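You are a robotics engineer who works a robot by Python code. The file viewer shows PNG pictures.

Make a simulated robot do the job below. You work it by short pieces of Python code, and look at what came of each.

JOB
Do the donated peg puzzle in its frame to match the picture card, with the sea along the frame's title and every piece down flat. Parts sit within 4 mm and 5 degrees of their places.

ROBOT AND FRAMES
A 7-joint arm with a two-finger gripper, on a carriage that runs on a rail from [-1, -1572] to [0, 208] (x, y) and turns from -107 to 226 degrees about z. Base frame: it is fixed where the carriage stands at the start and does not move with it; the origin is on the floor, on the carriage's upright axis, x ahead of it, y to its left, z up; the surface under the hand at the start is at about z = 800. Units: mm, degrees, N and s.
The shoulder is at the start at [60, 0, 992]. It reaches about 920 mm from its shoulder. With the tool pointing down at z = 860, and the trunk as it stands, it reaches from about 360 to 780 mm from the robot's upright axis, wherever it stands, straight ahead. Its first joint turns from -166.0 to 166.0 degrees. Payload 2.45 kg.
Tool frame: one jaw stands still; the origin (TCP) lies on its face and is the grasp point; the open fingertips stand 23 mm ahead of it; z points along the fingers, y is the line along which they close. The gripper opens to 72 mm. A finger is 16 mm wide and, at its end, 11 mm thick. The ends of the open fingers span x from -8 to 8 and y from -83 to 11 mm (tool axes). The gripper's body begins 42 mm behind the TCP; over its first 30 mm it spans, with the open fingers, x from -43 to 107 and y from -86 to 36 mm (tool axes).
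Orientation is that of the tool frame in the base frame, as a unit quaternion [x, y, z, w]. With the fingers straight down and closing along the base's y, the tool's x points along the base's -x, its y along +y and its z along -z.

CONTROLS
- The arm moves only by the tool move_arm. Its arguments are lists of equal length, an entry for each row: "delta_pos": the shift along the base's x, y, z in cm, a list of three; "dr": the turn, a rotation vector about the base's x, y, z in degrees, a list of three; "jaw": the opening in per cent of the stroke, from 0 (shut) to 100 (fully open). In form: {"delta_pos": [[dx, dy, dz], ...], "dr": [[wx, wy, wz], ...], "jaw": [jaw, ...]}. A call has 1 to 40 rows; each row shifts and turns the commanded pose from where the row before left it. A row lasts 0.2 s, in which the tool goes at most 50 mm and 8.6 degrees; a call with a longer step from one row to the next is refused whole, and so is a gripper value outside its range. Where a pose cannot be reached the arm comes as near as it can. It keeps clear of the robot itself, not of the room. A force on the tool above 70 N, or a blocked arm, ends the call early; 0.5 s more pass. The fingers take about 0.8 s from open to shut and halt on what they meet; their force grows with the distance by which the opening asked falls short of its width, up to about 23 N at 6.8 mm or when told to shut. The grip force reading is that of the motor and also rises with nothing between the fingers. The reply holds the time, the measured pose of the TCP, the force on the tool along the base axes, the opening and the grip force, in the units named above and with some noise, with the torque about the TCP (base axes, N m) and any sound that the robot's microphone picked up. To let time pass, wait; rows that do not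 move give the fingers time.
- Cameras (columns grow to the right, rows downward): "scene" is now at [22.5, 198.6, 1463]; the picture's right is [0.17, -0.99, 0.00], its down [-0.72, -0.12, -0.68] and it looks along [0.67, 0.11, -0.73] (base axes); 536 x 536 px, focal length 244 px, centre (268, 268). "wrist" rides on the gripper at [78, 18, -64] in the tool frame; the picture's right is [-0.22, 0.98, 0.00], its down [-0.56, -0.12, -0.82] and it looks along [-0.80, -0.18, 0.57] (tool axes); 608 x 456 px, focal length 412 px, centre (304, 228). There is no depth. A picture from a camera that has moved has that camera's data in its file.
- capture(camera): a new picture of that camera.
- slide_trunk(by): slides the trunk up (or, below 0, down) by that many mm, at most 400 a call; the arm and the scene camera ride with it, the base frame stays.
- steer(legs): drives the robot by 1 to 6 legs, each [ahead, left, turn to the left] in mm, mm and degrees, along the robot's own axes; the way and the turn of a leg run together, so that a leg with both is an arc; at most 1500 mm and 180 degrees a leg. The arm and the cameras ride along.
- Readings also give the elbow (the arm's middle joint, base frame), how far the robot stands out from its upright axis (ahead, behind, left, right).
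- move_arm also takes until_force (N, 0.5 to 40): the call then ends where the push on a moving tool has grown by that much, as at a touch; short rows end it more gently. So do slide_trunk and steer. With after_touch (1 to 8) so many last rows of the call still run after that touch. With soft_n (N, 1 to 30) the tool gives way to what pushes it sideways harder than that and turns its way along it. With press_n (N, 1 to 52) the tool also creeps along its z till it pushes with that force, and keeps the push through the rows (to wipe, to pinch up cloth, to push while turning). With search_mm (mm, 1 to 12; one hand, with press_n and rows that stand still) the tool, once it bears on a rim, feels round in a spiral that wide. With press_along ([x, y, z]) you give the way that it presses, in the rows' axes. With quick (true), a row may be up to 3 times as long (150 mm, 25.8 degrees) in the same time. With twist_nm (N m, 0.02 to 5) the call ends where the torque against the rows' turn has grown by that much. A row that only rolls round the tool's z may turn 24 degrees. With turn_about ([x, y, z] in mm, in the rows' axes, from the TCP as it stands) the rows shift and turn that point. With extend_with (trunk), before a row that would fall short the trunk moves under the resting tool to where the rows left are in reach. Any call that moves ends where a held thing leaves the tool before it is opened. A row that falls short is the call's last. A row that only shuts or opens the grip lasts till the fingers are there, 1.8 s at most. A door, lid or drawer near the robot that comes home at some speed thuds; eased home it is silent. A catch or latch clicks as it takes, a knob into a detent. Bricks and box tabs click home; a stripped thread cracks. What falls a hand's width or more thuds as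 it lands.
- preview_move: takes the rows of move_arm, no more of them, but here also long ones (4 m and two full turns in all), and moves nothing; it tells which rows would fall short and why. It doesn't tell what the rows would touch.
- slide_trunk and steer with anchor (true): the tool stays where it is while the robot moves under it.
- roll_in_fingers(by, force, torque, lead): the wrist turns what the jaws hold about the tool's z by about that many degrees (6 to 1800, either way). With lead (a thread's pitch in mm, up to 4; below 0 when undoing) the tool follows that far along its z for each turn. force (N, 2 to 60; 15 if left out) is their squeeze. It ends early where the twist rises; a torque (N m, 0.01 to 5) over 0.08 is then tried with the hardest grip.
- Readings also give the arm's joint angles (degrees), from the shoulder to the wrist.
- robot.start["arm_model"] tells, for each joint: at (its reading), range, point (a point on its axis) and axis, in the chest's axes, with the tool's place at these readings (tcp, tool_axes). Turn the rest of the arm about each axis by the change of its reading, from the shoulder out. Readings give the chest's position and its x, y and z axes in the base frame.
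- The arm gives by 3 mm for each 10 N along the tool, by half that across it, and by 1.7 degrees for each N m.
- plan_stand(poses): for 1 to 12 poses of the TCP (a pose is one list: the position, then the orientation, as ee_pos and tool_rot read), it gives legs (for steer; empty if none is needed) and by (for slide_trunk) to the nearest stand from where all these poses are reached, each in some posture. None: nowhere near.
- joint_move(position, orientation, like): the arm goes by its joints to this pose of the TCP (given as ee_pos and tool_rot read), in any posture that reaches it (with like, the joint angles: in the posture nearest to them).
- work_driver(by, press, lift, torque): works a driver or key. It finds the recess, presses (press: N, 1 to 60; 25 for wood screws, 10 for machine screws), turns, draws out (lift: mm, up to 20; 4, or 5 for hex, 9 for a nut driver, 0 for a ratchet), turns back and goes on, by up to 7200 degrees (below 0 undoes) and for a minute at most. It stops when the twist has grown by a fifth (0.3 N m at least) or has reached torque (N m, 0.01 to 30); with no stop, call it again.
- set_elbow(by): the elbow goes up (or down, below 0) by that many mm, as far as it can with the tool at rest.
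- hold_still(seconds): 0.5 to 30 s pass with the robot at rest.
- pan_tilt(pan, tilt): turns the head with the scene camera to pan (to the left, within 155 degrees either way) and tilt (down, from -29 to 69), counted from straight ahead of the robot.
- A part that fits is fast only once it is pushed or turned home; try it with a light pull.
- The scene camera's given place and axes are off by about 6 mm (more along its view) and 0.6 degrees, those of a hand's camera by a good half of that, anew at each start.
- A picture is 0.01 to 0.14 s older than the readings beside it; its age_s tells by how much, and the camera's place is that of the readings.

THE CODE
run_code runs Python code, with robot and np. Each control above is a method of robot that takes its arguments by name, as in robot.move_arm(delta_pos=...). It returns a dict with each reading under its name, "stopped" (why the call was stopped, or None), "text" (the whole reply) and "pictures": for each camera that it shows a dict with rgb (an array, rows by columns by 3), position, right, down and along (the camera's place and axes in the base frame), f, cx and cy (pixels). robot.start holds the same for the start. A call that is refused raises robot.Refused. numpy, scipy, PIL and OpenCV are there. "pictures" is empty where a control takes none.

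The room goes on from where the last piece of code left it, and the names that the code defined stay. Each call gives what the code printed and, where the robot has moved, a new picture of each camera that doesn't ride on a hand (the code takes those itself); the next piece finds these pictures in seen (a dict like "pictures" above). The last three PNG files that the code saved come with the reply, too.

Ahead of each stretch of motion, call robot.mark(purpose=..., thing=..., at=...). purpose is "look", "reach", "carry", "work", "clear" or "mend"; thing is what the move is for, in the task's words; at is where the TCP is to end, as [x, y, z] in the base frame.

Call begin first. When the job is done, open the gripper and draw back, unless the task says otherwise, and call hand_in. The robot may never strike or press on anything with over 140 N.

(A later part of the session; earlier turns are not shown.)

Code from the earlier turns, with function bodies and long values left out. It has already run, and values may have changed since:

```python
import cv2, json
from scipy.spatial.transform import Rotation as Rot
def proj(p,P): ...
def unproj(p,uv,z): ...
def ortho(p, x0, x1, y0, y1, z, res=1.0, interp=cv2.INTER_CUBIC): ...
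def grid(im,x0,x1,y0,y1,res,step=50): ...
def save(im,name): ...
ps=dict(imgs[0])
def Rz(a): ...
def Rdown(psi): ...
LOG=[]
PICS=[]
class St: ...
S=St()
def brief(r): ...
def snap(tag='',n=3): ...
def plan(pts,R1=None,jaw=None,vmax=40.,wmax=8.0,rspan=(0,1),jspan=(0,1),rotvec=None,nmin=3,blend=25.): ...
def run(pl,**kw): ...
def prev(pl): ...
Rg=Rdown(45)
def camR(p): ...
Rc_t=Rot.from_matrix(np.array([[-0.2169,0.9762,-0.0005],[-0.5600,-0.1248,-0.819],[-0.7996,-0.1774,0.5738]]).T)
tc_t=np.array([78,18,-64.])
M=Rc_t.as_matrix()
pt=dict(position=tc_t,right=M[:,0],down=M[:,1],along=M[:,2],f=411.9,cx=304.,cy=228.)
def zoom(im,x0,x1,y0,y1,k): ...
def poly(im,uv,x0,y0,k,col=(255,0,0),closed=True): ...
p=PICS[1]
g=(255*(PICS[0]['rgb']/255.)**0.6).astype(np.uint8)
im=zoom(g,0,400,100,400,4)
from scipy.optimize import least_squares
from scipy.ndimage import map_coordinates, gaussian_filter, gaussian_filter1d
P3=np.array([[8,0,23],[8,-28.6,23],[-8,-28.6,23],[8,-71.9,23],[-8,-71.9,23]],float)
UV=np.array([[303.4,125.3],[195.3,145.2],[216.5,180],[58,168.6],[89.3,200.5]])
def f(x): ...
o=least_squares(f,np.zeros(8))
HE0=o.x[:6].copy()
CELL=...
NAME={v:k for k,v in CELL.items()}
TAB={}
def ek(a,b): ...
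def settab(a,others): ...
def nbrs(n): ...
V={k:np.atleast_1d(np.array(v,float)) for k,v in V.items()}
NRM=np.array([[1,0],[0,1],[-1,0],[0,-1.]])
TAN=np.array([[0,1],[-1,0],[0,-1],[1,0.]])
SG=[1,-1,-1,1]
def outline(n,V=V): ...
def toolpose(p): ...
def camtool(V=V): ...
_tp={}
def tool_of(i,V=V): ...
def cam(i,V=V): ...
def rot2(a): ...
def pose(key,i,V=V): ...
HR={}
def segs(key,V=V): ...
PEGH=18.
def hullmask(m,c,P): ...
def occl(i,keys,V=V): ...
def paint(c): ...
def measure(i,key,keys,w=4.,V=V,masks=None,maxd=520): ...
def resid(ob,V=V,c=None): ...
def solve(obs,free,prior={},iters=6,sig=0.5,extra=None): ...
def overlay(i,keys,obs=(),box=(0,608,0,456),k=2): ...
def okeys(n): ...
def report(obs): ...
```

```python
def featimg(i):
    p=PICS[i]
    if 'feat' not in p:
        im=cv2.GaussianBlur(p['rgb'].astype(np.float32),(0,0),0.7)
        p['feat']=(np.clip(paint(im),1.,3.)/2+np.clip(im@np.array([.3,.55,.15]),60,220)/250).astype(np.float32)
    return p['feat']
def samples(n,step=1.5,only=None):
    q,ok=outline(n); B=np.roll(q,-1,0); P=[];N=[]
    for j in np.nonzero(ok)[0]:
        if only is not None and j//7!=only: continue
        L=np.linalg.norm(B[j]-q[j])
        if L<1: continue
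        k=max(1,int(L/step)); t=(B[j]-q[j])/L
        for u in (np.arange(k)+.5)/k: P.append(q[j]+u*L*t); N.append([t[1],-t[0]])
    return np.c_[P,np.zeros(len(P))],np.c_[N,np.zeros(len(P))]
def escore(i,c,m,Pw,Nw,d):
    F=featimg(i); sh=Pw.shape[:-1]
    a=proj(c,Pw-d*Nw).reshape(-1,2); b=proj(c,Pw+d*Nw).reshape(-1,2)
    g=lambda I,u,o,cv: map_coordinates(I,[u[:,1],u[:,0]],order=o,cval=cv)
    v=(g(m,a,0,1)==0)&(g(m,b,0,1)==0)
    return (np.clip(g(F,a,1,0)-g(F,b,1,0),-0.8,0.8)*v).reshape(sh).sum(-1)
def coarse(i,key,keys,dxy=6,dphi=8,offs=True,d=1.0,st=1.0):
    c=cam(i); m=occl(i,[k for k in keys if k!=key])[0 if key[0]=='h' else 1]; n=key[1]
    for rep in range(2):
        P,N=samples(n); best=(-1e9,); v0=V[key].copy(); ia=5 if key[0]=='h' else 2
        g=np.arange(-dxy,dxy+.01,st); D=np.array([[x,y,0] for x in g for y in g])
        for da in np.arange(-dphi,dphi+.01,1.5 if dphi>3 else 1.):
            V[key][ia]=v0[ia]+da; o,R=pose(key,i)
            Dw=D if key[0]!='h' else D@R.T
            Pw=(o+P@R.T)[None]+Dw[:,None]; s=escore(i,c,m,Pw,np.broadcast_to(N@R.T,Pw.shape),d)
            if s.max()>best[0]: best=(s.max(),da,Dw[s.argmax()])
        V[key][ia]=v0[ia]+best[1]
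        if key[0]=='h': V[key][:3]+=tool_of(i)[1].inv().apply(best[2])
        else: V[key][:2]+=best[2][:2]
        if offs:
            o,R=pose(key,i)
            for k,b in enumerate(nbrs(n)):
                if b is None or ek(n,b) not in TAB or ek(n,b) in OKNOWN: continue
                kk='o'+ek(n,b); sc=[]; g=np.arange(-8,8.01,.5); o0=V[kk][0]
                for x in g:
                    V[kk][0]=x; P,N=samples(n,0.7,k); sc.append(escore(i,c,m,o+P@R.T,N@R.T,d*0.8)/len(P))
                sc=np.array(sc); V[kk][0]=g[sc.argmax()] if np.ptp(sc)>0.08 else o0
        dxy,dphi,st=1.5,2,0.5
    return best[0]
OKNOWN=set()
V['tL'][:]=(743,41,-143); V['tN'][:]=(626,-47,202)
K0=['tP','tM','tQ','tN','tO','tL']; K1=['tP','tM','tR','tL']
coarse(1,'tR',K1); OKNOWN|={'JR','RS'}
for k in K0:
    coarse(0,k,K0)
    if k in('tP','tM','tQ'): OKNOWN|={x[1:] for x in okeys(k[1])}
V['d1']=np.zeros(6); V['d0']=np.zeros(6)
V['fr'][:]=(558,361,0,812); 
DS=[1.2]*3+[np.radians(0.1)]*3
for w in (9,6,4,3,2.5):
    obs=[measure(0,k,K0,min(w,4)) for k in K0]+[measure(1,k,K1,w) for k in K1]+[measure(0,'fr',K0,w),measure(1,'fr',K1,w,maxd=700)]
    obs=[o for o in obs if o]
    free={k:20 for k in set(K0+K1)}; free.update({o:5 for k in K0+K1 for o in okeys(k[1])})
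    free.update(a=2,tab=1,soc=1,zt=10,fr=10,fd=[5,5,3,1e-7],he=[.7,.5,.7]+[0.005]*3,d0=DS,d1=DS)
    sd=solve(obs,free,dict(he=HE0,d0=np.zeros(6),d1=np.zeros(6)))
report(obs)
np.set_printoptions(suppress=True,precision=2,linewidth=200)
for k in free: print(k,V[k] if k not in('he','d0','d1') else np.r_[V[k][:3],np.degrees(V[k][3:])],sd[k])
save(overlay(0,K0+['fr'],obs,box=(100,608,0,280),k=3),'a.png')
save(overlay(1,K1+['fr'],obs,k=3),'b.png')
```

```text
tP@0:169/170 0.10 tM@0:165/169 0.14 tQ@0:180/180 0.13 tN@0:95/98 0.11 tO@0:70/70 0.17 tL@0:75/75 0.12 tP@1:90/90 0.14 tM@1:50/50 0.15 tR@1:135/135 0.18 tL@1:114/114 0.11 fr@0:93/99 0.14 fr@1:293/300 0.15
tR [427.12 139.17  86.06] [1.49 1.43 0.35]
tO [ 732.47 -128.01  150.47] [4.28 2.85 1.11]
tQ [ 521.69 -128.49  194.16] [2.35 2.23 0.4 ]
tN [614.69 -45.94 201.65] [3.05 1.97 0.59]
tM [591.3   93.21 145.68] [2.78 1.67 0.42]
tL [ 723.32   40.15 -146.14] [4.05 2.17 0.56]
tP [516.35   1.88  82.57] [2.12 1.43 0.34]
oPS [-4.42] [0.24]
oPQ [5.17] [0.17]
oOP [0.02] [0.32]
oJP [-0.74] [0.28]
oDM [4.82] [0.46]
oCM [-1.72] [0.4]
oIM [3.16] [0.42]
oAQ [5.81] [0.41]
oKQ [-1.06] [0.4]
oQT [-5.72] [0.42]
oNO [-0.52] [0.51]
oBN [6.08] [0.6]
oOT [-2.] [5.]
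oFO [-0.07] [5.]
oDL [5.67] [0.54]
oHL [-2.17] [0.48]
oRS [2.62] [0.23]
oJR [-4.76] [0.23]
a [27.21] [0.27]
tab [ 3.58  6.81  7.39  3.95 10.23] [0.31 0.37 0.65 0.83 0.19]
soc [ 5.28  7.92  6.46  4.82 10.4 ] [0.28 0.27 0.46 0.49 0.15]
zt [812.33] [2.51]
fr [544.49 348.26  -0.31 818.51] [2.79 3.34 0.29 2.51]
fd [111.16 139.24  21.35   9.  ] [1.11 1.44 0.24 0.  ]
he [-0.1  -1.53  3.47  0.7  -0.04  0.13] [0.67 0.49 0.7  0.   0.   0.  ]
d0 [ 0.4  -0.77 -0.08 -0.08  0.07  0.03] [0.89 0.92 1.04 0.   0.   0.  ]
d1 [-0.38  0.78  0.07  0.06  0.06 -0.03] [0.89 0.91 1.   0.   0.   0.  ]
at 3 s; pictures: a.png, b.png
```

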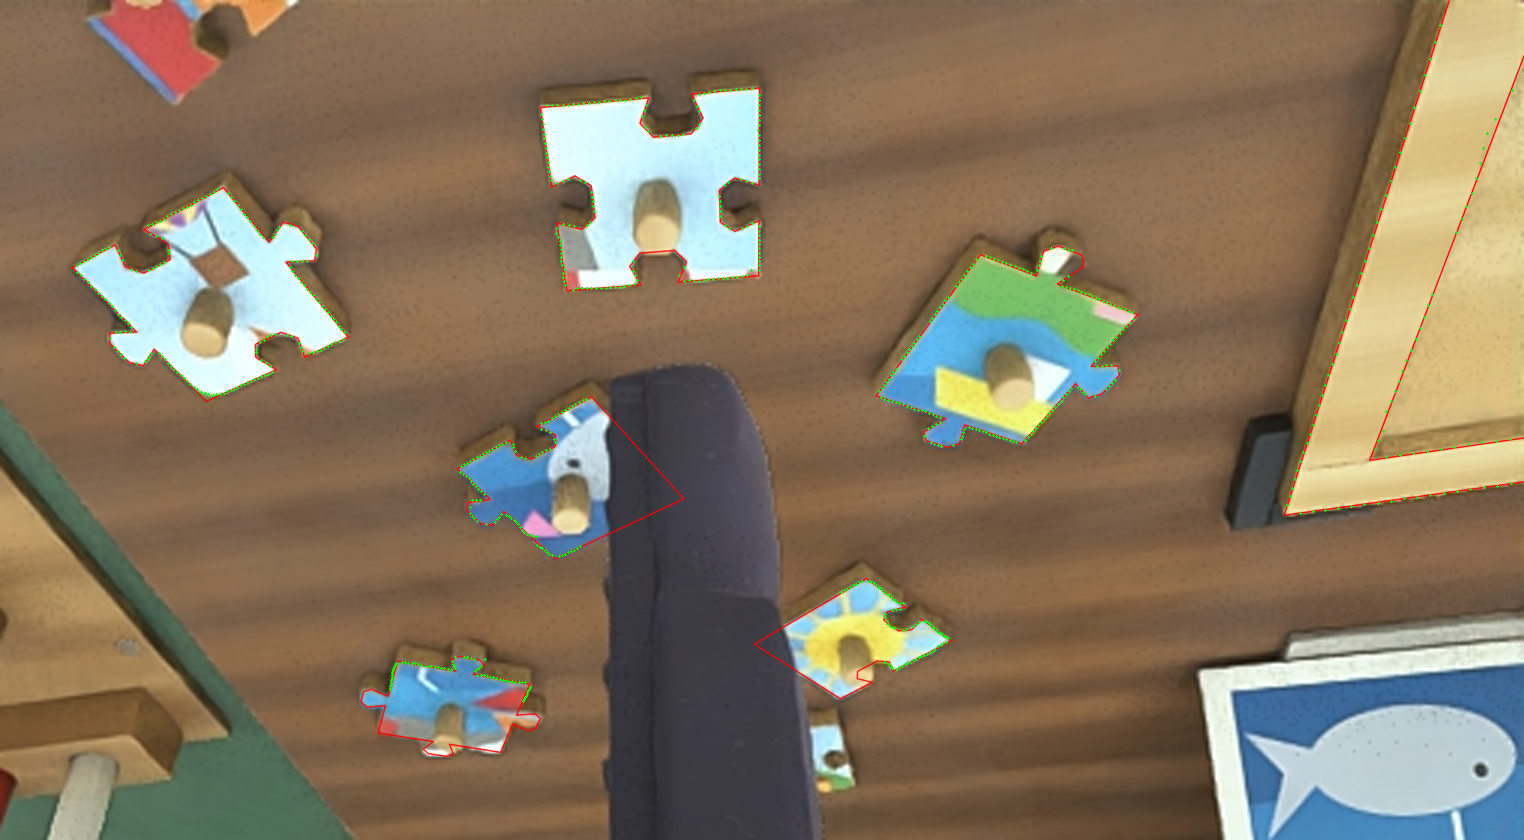

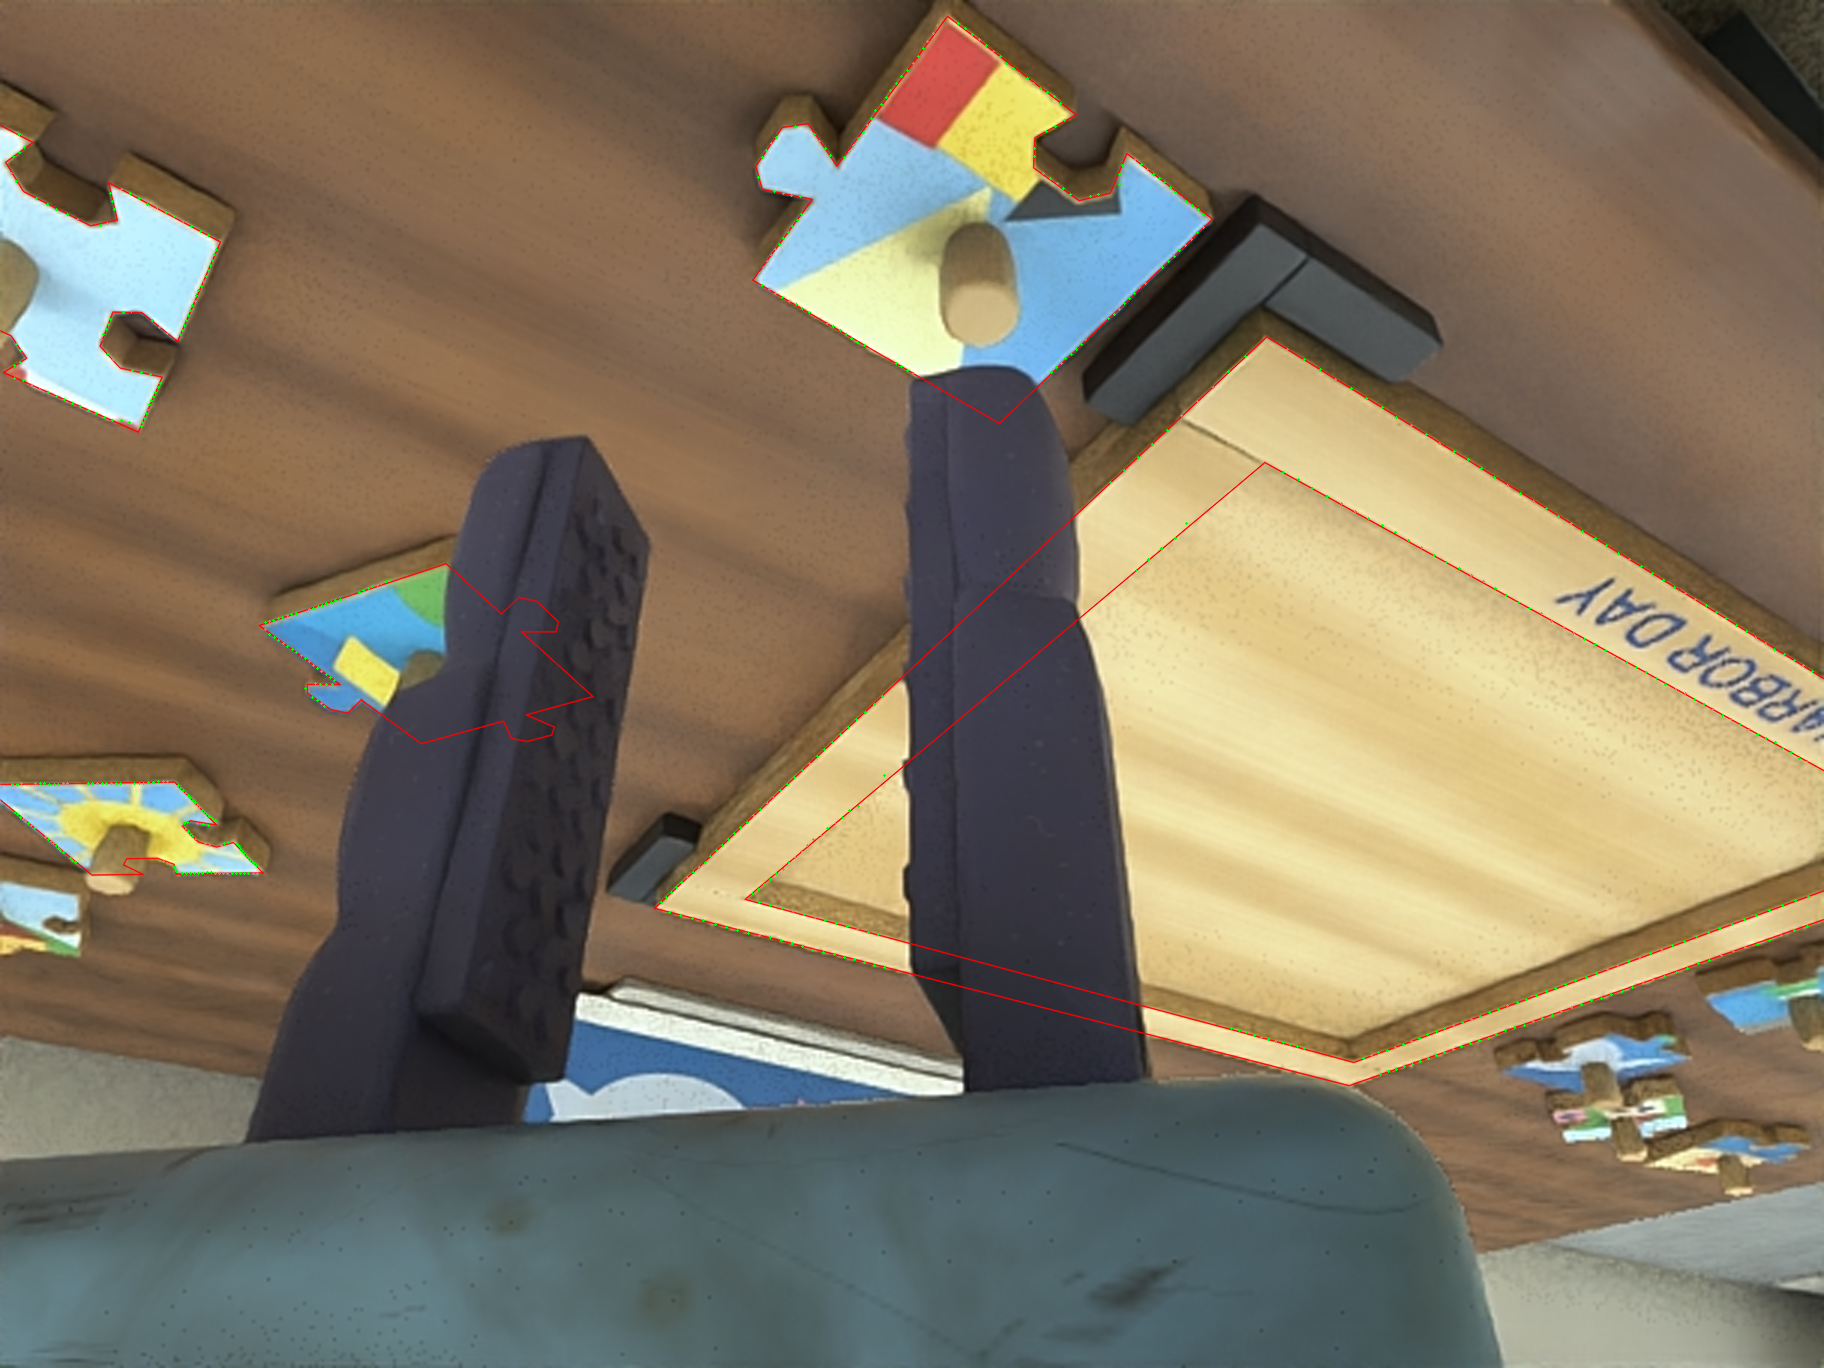

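```python
V['fg']=np.array([0.8,0.6])
def fingres():
    tc,Rc=camtool(); M=Rc.as_matrix()
    q=dict(position=tc,right=M[:,0],down=M[:,1],along=M[:,2],f=411.9,cx=303.5,cy=227.5)
    P=P3.copy(); P[0,1]+=V['fg'][0]; P[1:,1]-=V['fg'][0]; P[:,0]*=(1-V['fg'][1]/8)
    return (proj(q,P)-UV).ravel()/1.0
free.update(he=[3,3,3]+[0.006]*3,fg=0.7)
sd=solve(obs,free,dict(he=np.zeros(6),fg=np.zeros(2),d0=np.zeros(6),d1=np.zeros(6)),extra=fingres)
def show(ks,sd=None):
    for k in ks: print(k,V[k] if not(k=='he' or (k[0]=='d' and k!='dzp')) else np.r_[V[k][:3],np.degrees(V[k][3:])],sd[k] if sd and k in sd else '')
show(['he','fg','zt','a','fr','fd','tR','d0','d1'],sd)
def state(i=None):
    i=len(PICS)-1 if i is None else i
    t,Rt=tool_of(i,{}); p=PICS[i]
    print('pic',i,p['tag'],'camtool',t,'ee',p['ee'],'cmd',p['cmd'][0],'rot cam-cmd',(Rt*p['cmd'][1].inv()).as_rotvec(degrees=True))
state(0); state(1)
peg=np.r_[V['tR'][:2],V['zt']]
tcp=peg+Rg.apply([0,8.5,0])+[0,0,18+12+23]
pl=plan([tcp],Rg,vmax=25)
r=run(pl); p=snap('R_hover'); state()
i=len(PICS)-1
save(overlay(i,['tR','tP','tM','fr']),'a.png')
```

```text
he [-0.69 -1.63  2.72  0.72 -0.02  0.1 ] [0.65 0.41 0.62 0.   0.   0.  ]
fg [0.79 0.62] [0.22 0.17]
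zt [813.2] [2.49]
a [27.19] [0.27]
fr [544.68 348.23  -0.28 819.3 ] [2.73 3.19 0.25 2.49]
fd [111.09 139.1   21.34   9.  ] [1.11 1.44 0.24 0.  ]
tR [427.47 139.23  86.09] [1.49 1.26 0.31]
d0 [ 0.38 -0.56 -0.11 -0.07  0.06  0.03] [0.89 0.92 1.04 0.   0.   0.  ]
d1 [-0.39  0.56  0.08  0.07  0.06 -0.03] [0.89 0.91 1.   0.   0.   0.  ]
pic 0 start camtool [ 405.22   16.16 1048.14] ee [ 404.6   15.5 1047.6] cmd [ 404.6   15.5 1047.6] rot cam-cmd [ 0.04 -0.04 -0.06]
pic 1 R_view2 camtool [394.99 106.04 930.75] ee [392.7 106.5 928.9] cmd [394.4  108.89 929.  ] rot cam-cmd [-0.33  0.09 -0.02]
t 4.8 pos [421.4, 144.1, 865.0] err [-0.1 -1.1 -1.2] rerr [-0.19  0.17 -0.18] F [0.1, -0.6, -0.6] w 28.6 0.1 q [-14.2, 28.9, 9.4, 128.2, -18.7, 27.7, -18.6] stop None
pic 2 R_hover camtool [422.5  145.27 866.15] ee [421.4 144.1 865. ] cmd [421.46 145.24 866.2 ] rot cam-cmd [-0.28  0.12 -0.2 ]
at 5 s; pictures: scene, a.png
```

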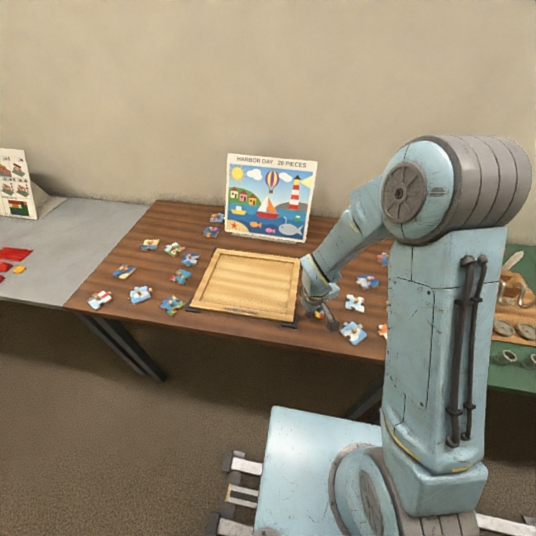

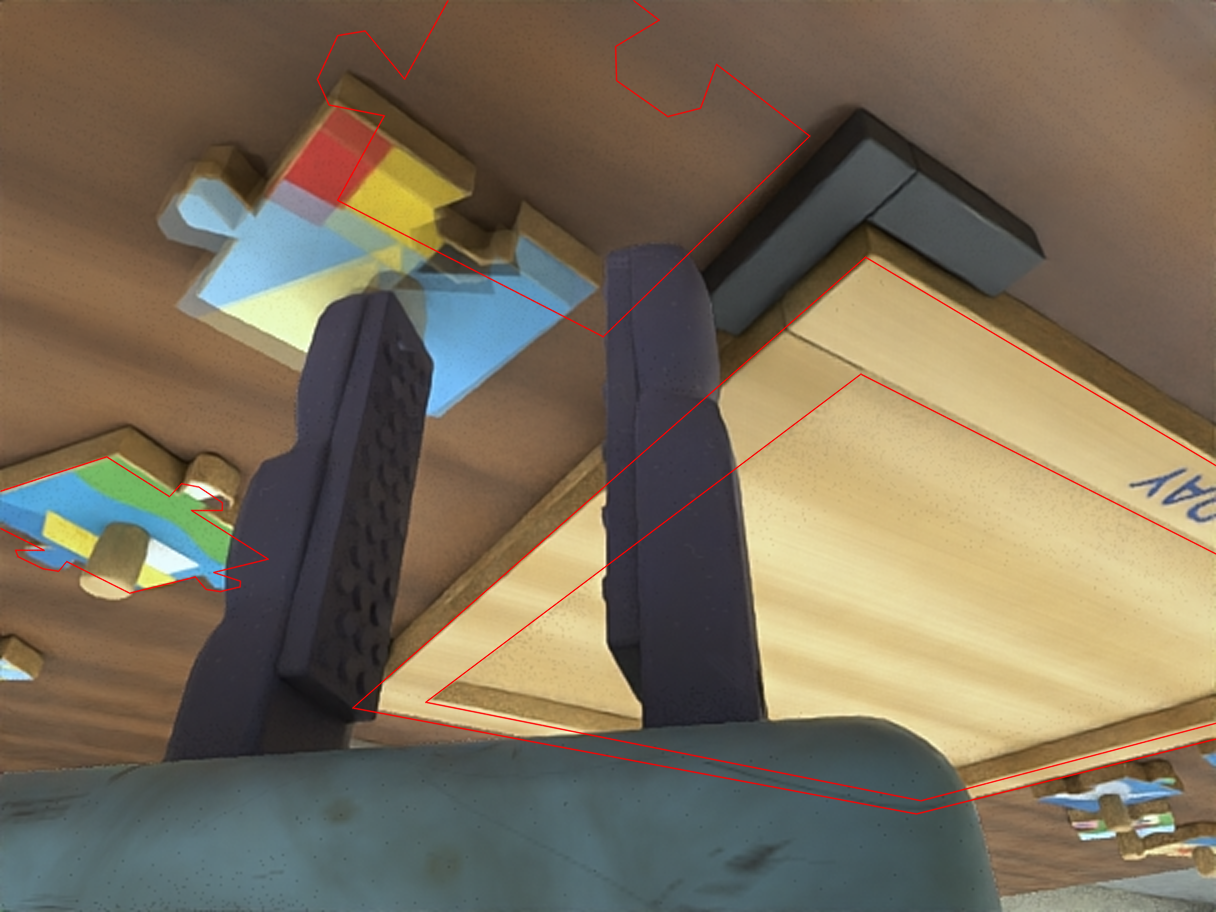

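```python
print(LOG[-1]['text'])
rs=[robot.capture(camera='wrist') for i in range(4)]
print([ (r['pictures']['wrist']['age_s'],r['pictures']['wrist']['position']) for r in rs])
save(np.vstack([np.hstack([r['pictures']['wrist']['rgb'] for r in rs[:2]]),np.hstack([r['pictures']['wrist']['rgb'] for r in rs[2:]])]),'a.png')
s=robot.capture(camera='scene')['pictures']['scene']
save(np.hstack([zoom(ps['rgb'],270,400,240,360,6),zoom(s['rgb'],270,400,240,360,6)]),'b.png')
```

```text
time: 4.8
ee_pos: [421.4, 144.1, 865.0]
tool_rot: [-0.381, 0.924, -0.001, -0.002]
force: [0.1, -0.6, -0.6]
ft_torque: [0.02, 0.0, -0.01]
gripper_width: 28.6
grip_force: 0.1
joint angles: [-14.2, 28.9, 9.4, 128.2, -18.7, 27.7, -18.6]
elbow: [281.3, 61.4, 1328.1]
joints allow a turn about the tool's z of: [340.0, -190.0]
trunk travel left (down, up): [-475.0, 115.0]
robot x, y, heading: [-0.8, -0.6, 0.1]
stands out: [493.0, 228.0, 418.0, 1783.0]
chest position: [0.4, -0.4, 993.1]
chest axes: [[1.0, 0.0, 0.0], [0.0, 1.0, 0.0], [0.0, 0.0, 1.0]]
head pan, tilt: [9.6, 47.0]
[(0.103, array([354.5, 103.3, 930.6])), (0.103, array([354.5, 103.3, 930.6])), (0.103, array([354.5, 103.3, 930.6])), (0.103, array([354.5, 103.3, 930.6]))]
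at 5 s; pictures: a.png, b.png
```

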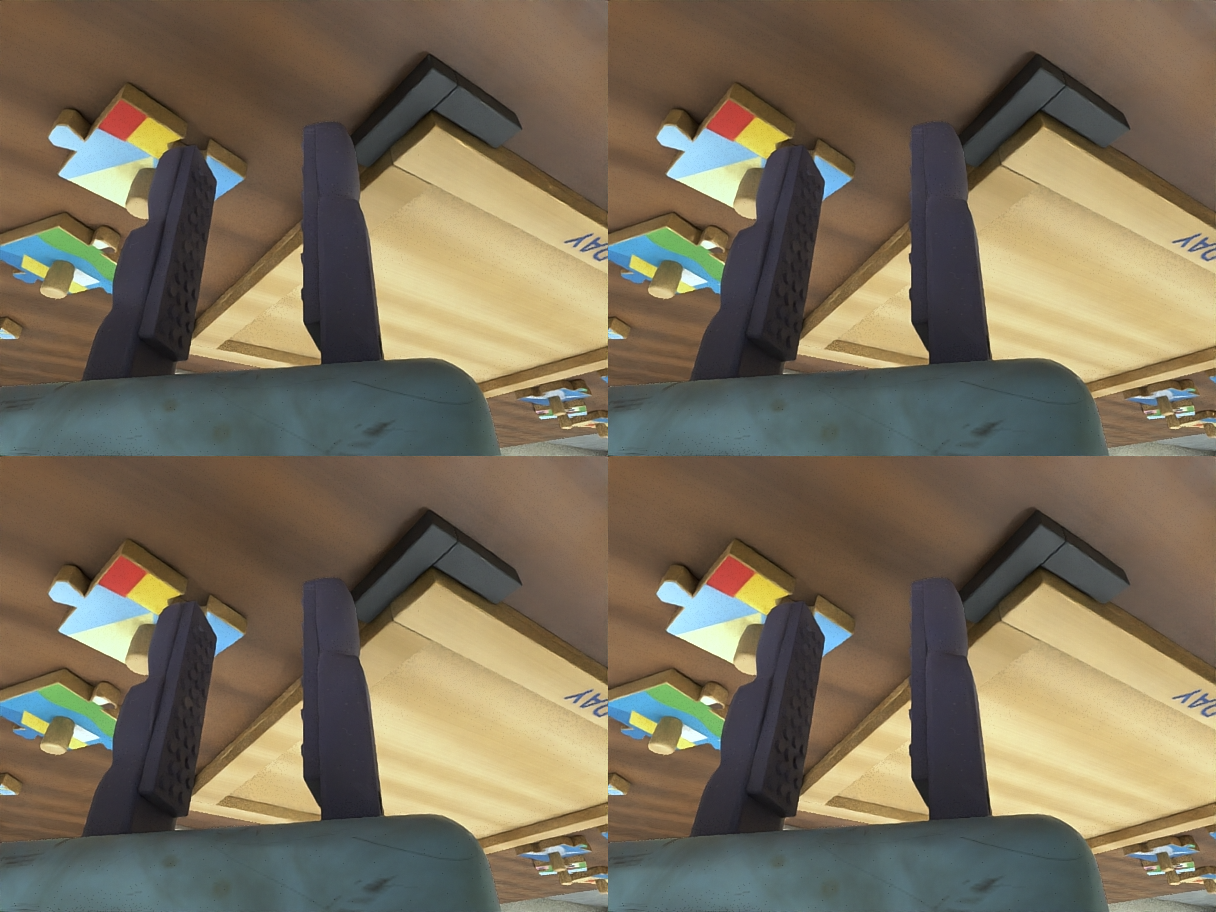

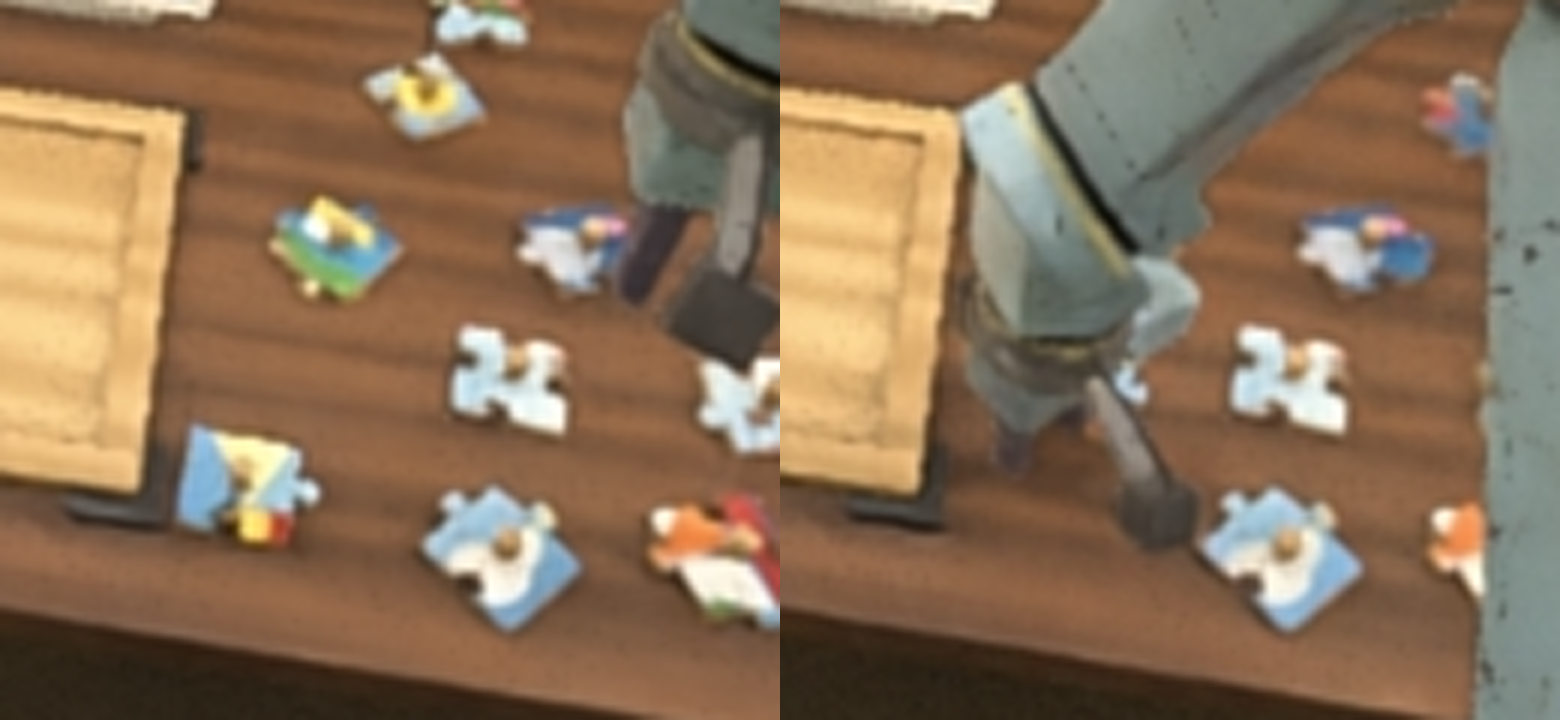

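```python
blur=PICS.pop(2); p=snap('R_hover2',4); i=2
V['tR0']=V['tR'].copy()
for o in obs:
    if o['key']=='tR': o['key']='tR0'
c=cam(2); print(unproj(c,np.array([[123,97],[57,172],[245,175.]]),V['zt'][0]))
cs=unproj(c,np.array([[57,172],[245,175.]]),V['zt'][0]); V['tR'][:2]=cs.mean(0)[:2]
d=cs[1]-cs[0]; V['tR'][2]=np.degrees(np.arctan2(d[1],d[0]))-45
print(V['tR']); coarse(2,'tR',['tR','tM'],dxy=5,dphi=6,offs=False); print(V['tR'])
V['d2']=np.zeros(6); K2=['tR','tM']
OBS=obs
PRI=dict(he=np.zeros(6),fg=np.zeros(2))
def bundle(OBS,iters=4):
    free={}; pri=dict(PRI)
    for o in OBS:
        k=o['key']; free['d%d'%o['i']]=DS; pri['d%d'%o['i']]=np.zeros(6)
        if k!='fr':
            free[k]=20 if k[0]!='h' else [20,20,20,3,3,20]
            free.update({x:5 for x in okeys(k[1])})
    free.update(a=2,tab=1,soc=1,zt=10,fr=10,fd=[5,5,3,1e-7],he=[3,3,3]+[0.006]*3,fg=0.7)
    if any(o['key'][0]=='f' and o['key']!='fr' for o in OBS): free['dzp']=2
    return solve(OBS,free,pri,iters=iters,extra=fingres)
for w in (5,3,2.5):
    OBS=[o for o in OBS if o['i']!=2]+[o for o in [measure(2,k,K2,w) for k in K2+['fr']] if o]
    sd=bundle(OBS)
report(OBS); show(['he','fg','zt','a','fr','fd','tR0','tR','tM','d0','d1','d2'],sd)
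im=overlay(2,K2+['fr'],OBS,box=(0,400,40,340),k=4)
an=np.linspace(0,2*np.pi,24,endpoint=False); ring=np.c_[6*np.cos(an),6*np.sin(an),0*an]
for k in K2:
    o,R=pose(k,2)
    for z in (0,16,18): poly(im,proj(cam(2),o+ring+[0,0,z]),0,40,4,(0,0,255))
save(im,'a.png')
```

```text
[[459.74  97.21 813.2 ]
 [510.72  83.13 813.2 ]
 [472.07 147.53 813.2 ]]
[491.4  115.33  75.97]
[492.9  115.83  75.97]
tP@0:169/170 0.10 tM@0:165/169 0.14 tQ@0:180/180 0.13 tN@0:95/98 0.12 tO@0:70/70 0.17 tL@0:75/75 0.12 tP@1:90/90 0.14 tM@1:50/50 0.17 tR0@1:135/135 0.17 tL@1:114/114 0.13 fr@0:93/99 0.15 fr@1:293/300 0.14 tR@2:104/104 0.25 tM@2:72/73 0.12 fr@2:204/212 0.16
he [-0.64 -1.7   2.58  0.76  0.02  0.08] [0.63 0.4  0.6  0.   0.   0.  ]
fg [0.8  0.61] [0.22 0.17]
zt [810.9] [1.72]
a [27.43] [0.2]
fr [546.41 351.72  -0.26 816.67] [2.22 2.41 0.23 1.74]
fd [112.2  140.41  21.57   9.  ] [0.87 1.16 0.19 0.  ]
tR0 [427.95 140.45  86.14] [1.19 0.91 0.3 ]
tR [496.49 115.31  75.86] [1.52 0.85 0.29]
tM [593.49  94.3  145.71] [2.11 1.   0.34]
d0 [ 0.28 -0.47  0.2  -0.07  0.06  0.03] [0.8  0.84 1.02 0.   0.   0.  ]
d1 [-0.66  1.17 -0.66  0.05  0.04 -0.04] [0.71 0.73 0.72 0.   0.   0.  ]
d2 [ 0.37 -0.71  0.46  0.01  0.02  0.01] [0.75 0.78 0.91 0.   0.   0.  ]
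at 5 s; pictures: a.png
```

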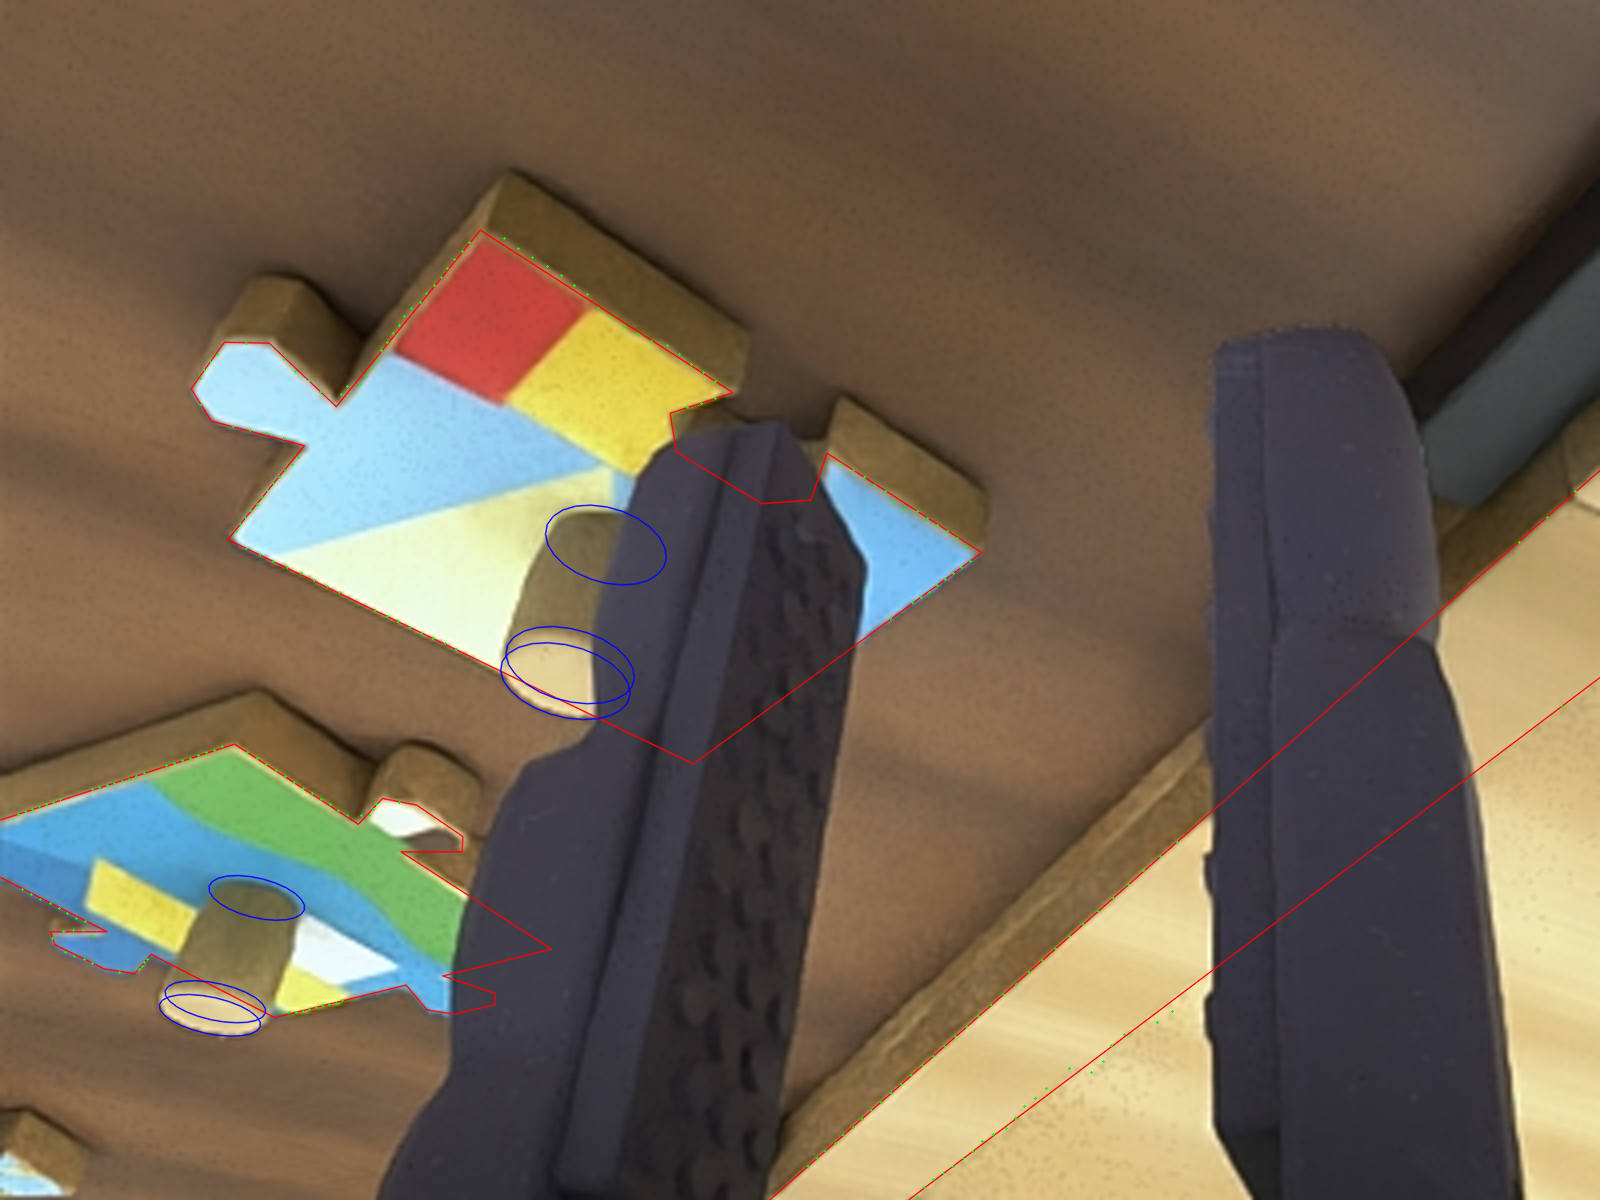

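```python
def toolpose(p):
    Ra=Rot.from_matrix(camR(p))*Rc_t.inv(); Rb=Rot.from_quat(p['q'])
    return p['ee'].copy(), Rot.from_rotvec(0.6*(Rb*Ra.inv()).as_rotvec())*Ra
_tp.clear()
DS=[0.4]*3+[np.radians(0.08)]*3
for k in('d0','d1','d2'): V[k][:]=0
sd=bundle(OBS,6); show(['he','fg','zt','a','fr','fd','tR','d0','d1','d2'],sd)
peg=np.r_[V['tR'][:2],V['zt']]
tcp=peg+Rg.apply([0,8.5,0])+[0,0,18+12+23]
robot.mark(purpose='mend',thing='puzzle piece with the lighthouse lamp',at=(tcp-[0,0,26]).tolist())
pl=plan([tcp],Rg,vmax=25)
r=run(pl); p=snap('R_hover3'); i=len(PICS)-1
save(overlay(i,['tR','tP','tM','fr']),'a.png')
```

```text
he [-0.72 -1.83  2.68  0.79  0.06  0.01] [0.51 0.35 0.5  0.   0.   0.  ]
fg [0.77 0.6 ] [0.2  0.16]
zt [808.6] [0.94]
a [27.55] [0.1]
fr [545.24 352.1   -0.19 814.65] [1.45 1.4  0.19 1.02]
fd [112.43 140.77  21.62   9.  ] [0.47 0.73 0.12 0.  ]
tR [495.82 115.08  75.93] [0.89 0.42 0.26]
d0 [-0.18 -0.13  0.02 -0.02  0.05  0.  ] [0.34 0.35 0.38 0.   0.   0.  ]
d1 [ 0.2   0.15 -0.13  0.01  0.02 -0.  ] [0.26 0.29 0.28 0.   0.   0.  ]
d2 [-0.01 -0.02  0.12  0.02 -0.    0.01] [0.3  0.31 0.34 0.   0.   0.  ]
t 6.2 pos [490.2, 120.3, 861.1] err [ 0.4 -0.8 -0.5] rerr [-0.19  0.17 -0.18] F [0.0, 0.3, -0.6] w 28.6 0.1 q [-7.9, 34.2, 10.1, 117.3, -20.6, 34.5, -27.0] stop None
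at 6 s; pictures: scene, a.png
```

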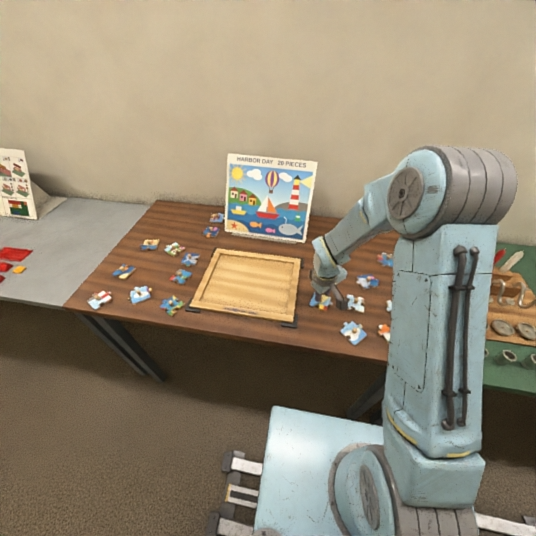

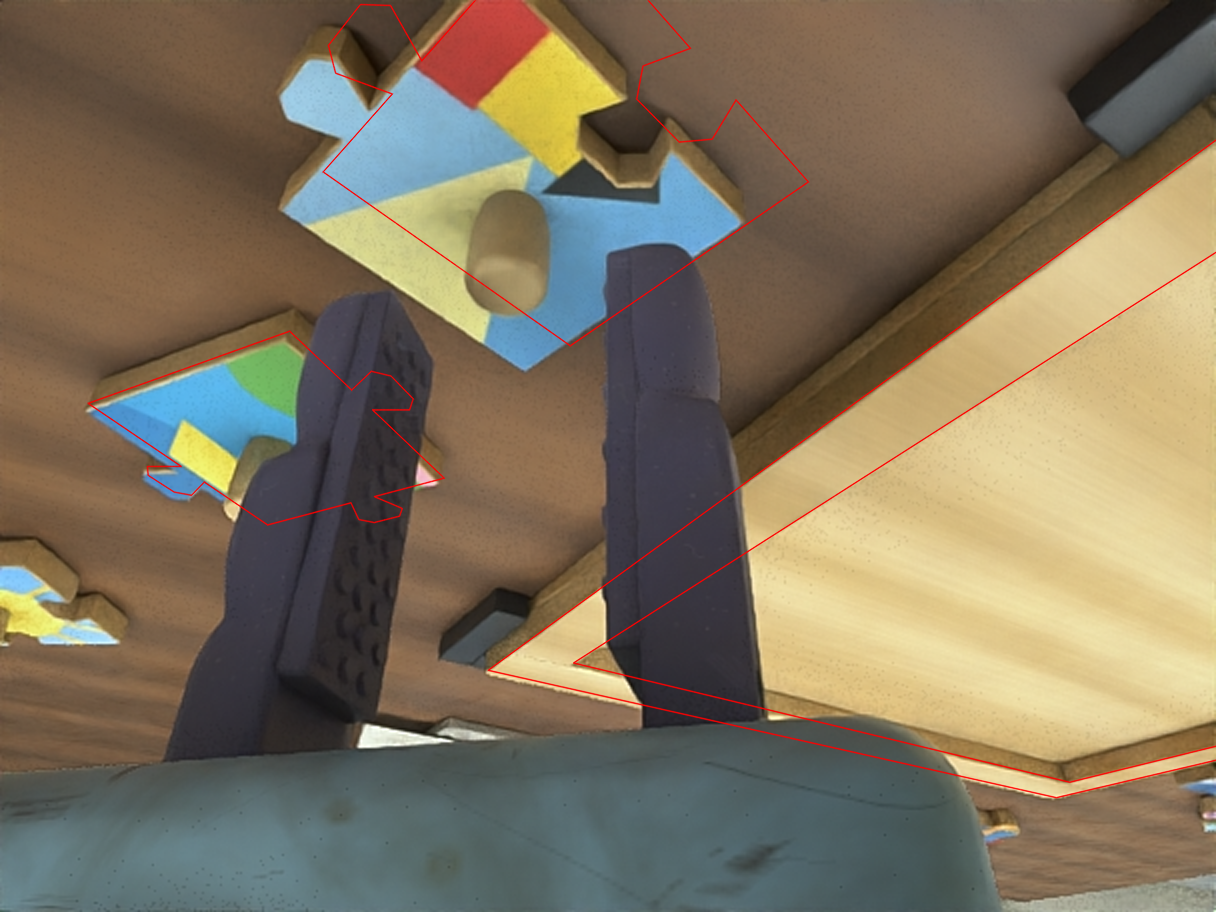

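```python
V['tR1']=V['tR'].copy()
for o in OBS:
    if o['key']=='tR': o['key']='tR1'
V['d3']=np.zeros(6)
def fitone(i,key,keys,ws=(4,3,2.5),sg=20):
    for w in ws:
        ob=measure(i,key,keys,w)
        if ob is None: return None
        sd=solve([ob],{key:sg})
    return ob
V['tR'][:2]+=[12,-4]; coarse(3,'tR',['tR','tM'],dxy=6,dphi=6,offs=False); ob=fitone(3,'tR',['tR','tM']); print(V['tR']); report([ob])
for n in 'ML':
    V['t'+n+'x']=V['t'+n].copy(); ob=fitone(3,'t'+n+'x',['tR'],ws=(5,4,3)); print(n,V['t'+n],V['t'+n+'x']); 
    if ob: report([ob])
r=robot.hold_still(seconds=1.0); S.last=r; brief(r); print(r['text'][-300:])
p=snap('R_hover4'); V['tRx']=V['tR'].copy(); ob=fitone(4,'tRx',['tRx','tM']); print(V['tRx']); report([ob])
save(overlay(4,['tR','tP','tM','tL','fr']),'a.png')
s=robot.capture(camera='scene')['pictures']['scene']
save(np.vstack([zoom(ps['rgb'],70,420,200,360,4),zoom(s['rgb'],70,420,200,360,4)]),'b.png')
```

```text
[507.27 111.4   75.64]
tR@3:129/130 0.39
M [593.2   94.13 145.82] [596.03  93.56 145.99]
tMx@3:67/67 0.12
L [ 726.75   40.78 -145.92] [ 730.67   40.38 -146.14]
tLx@3:73/73 0.15
t 7.2 pos [489.9, 120.0, 861.3] err [ 0.1 -1.1 -0.3] rerr [-0.3   0.12 -0.18] F [-0.6, 0.0, 0.5] w 28.6 0.0 q [-8.0, 34.1, 10.0, 117.4, -20.6, 34.3, -26.9] stop None
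0.6, 34.3, -26.9]
elbow: [318.9, 41.6, 1310.1]
trunk travel left (down, up): [-475.0, 115.0]
robot x, y, heading: [-0.8, -0.6, 0.1]
stands out: [561.0, 228.0, 418.0, 1783.0]
chest position: [0.4, -0.4, 993.1]
chest axes: [[1.0, 0.0, 0.0], [0.0, 1.0, 0.0], [0.0, 0.0, 1.0]]
head pan, tilt: [9.6, 47.0]
[506.3  111.61  75.59]
tRx@4:128/130 0.62
at 7 s; pictures: scene, a.png, b.png
```

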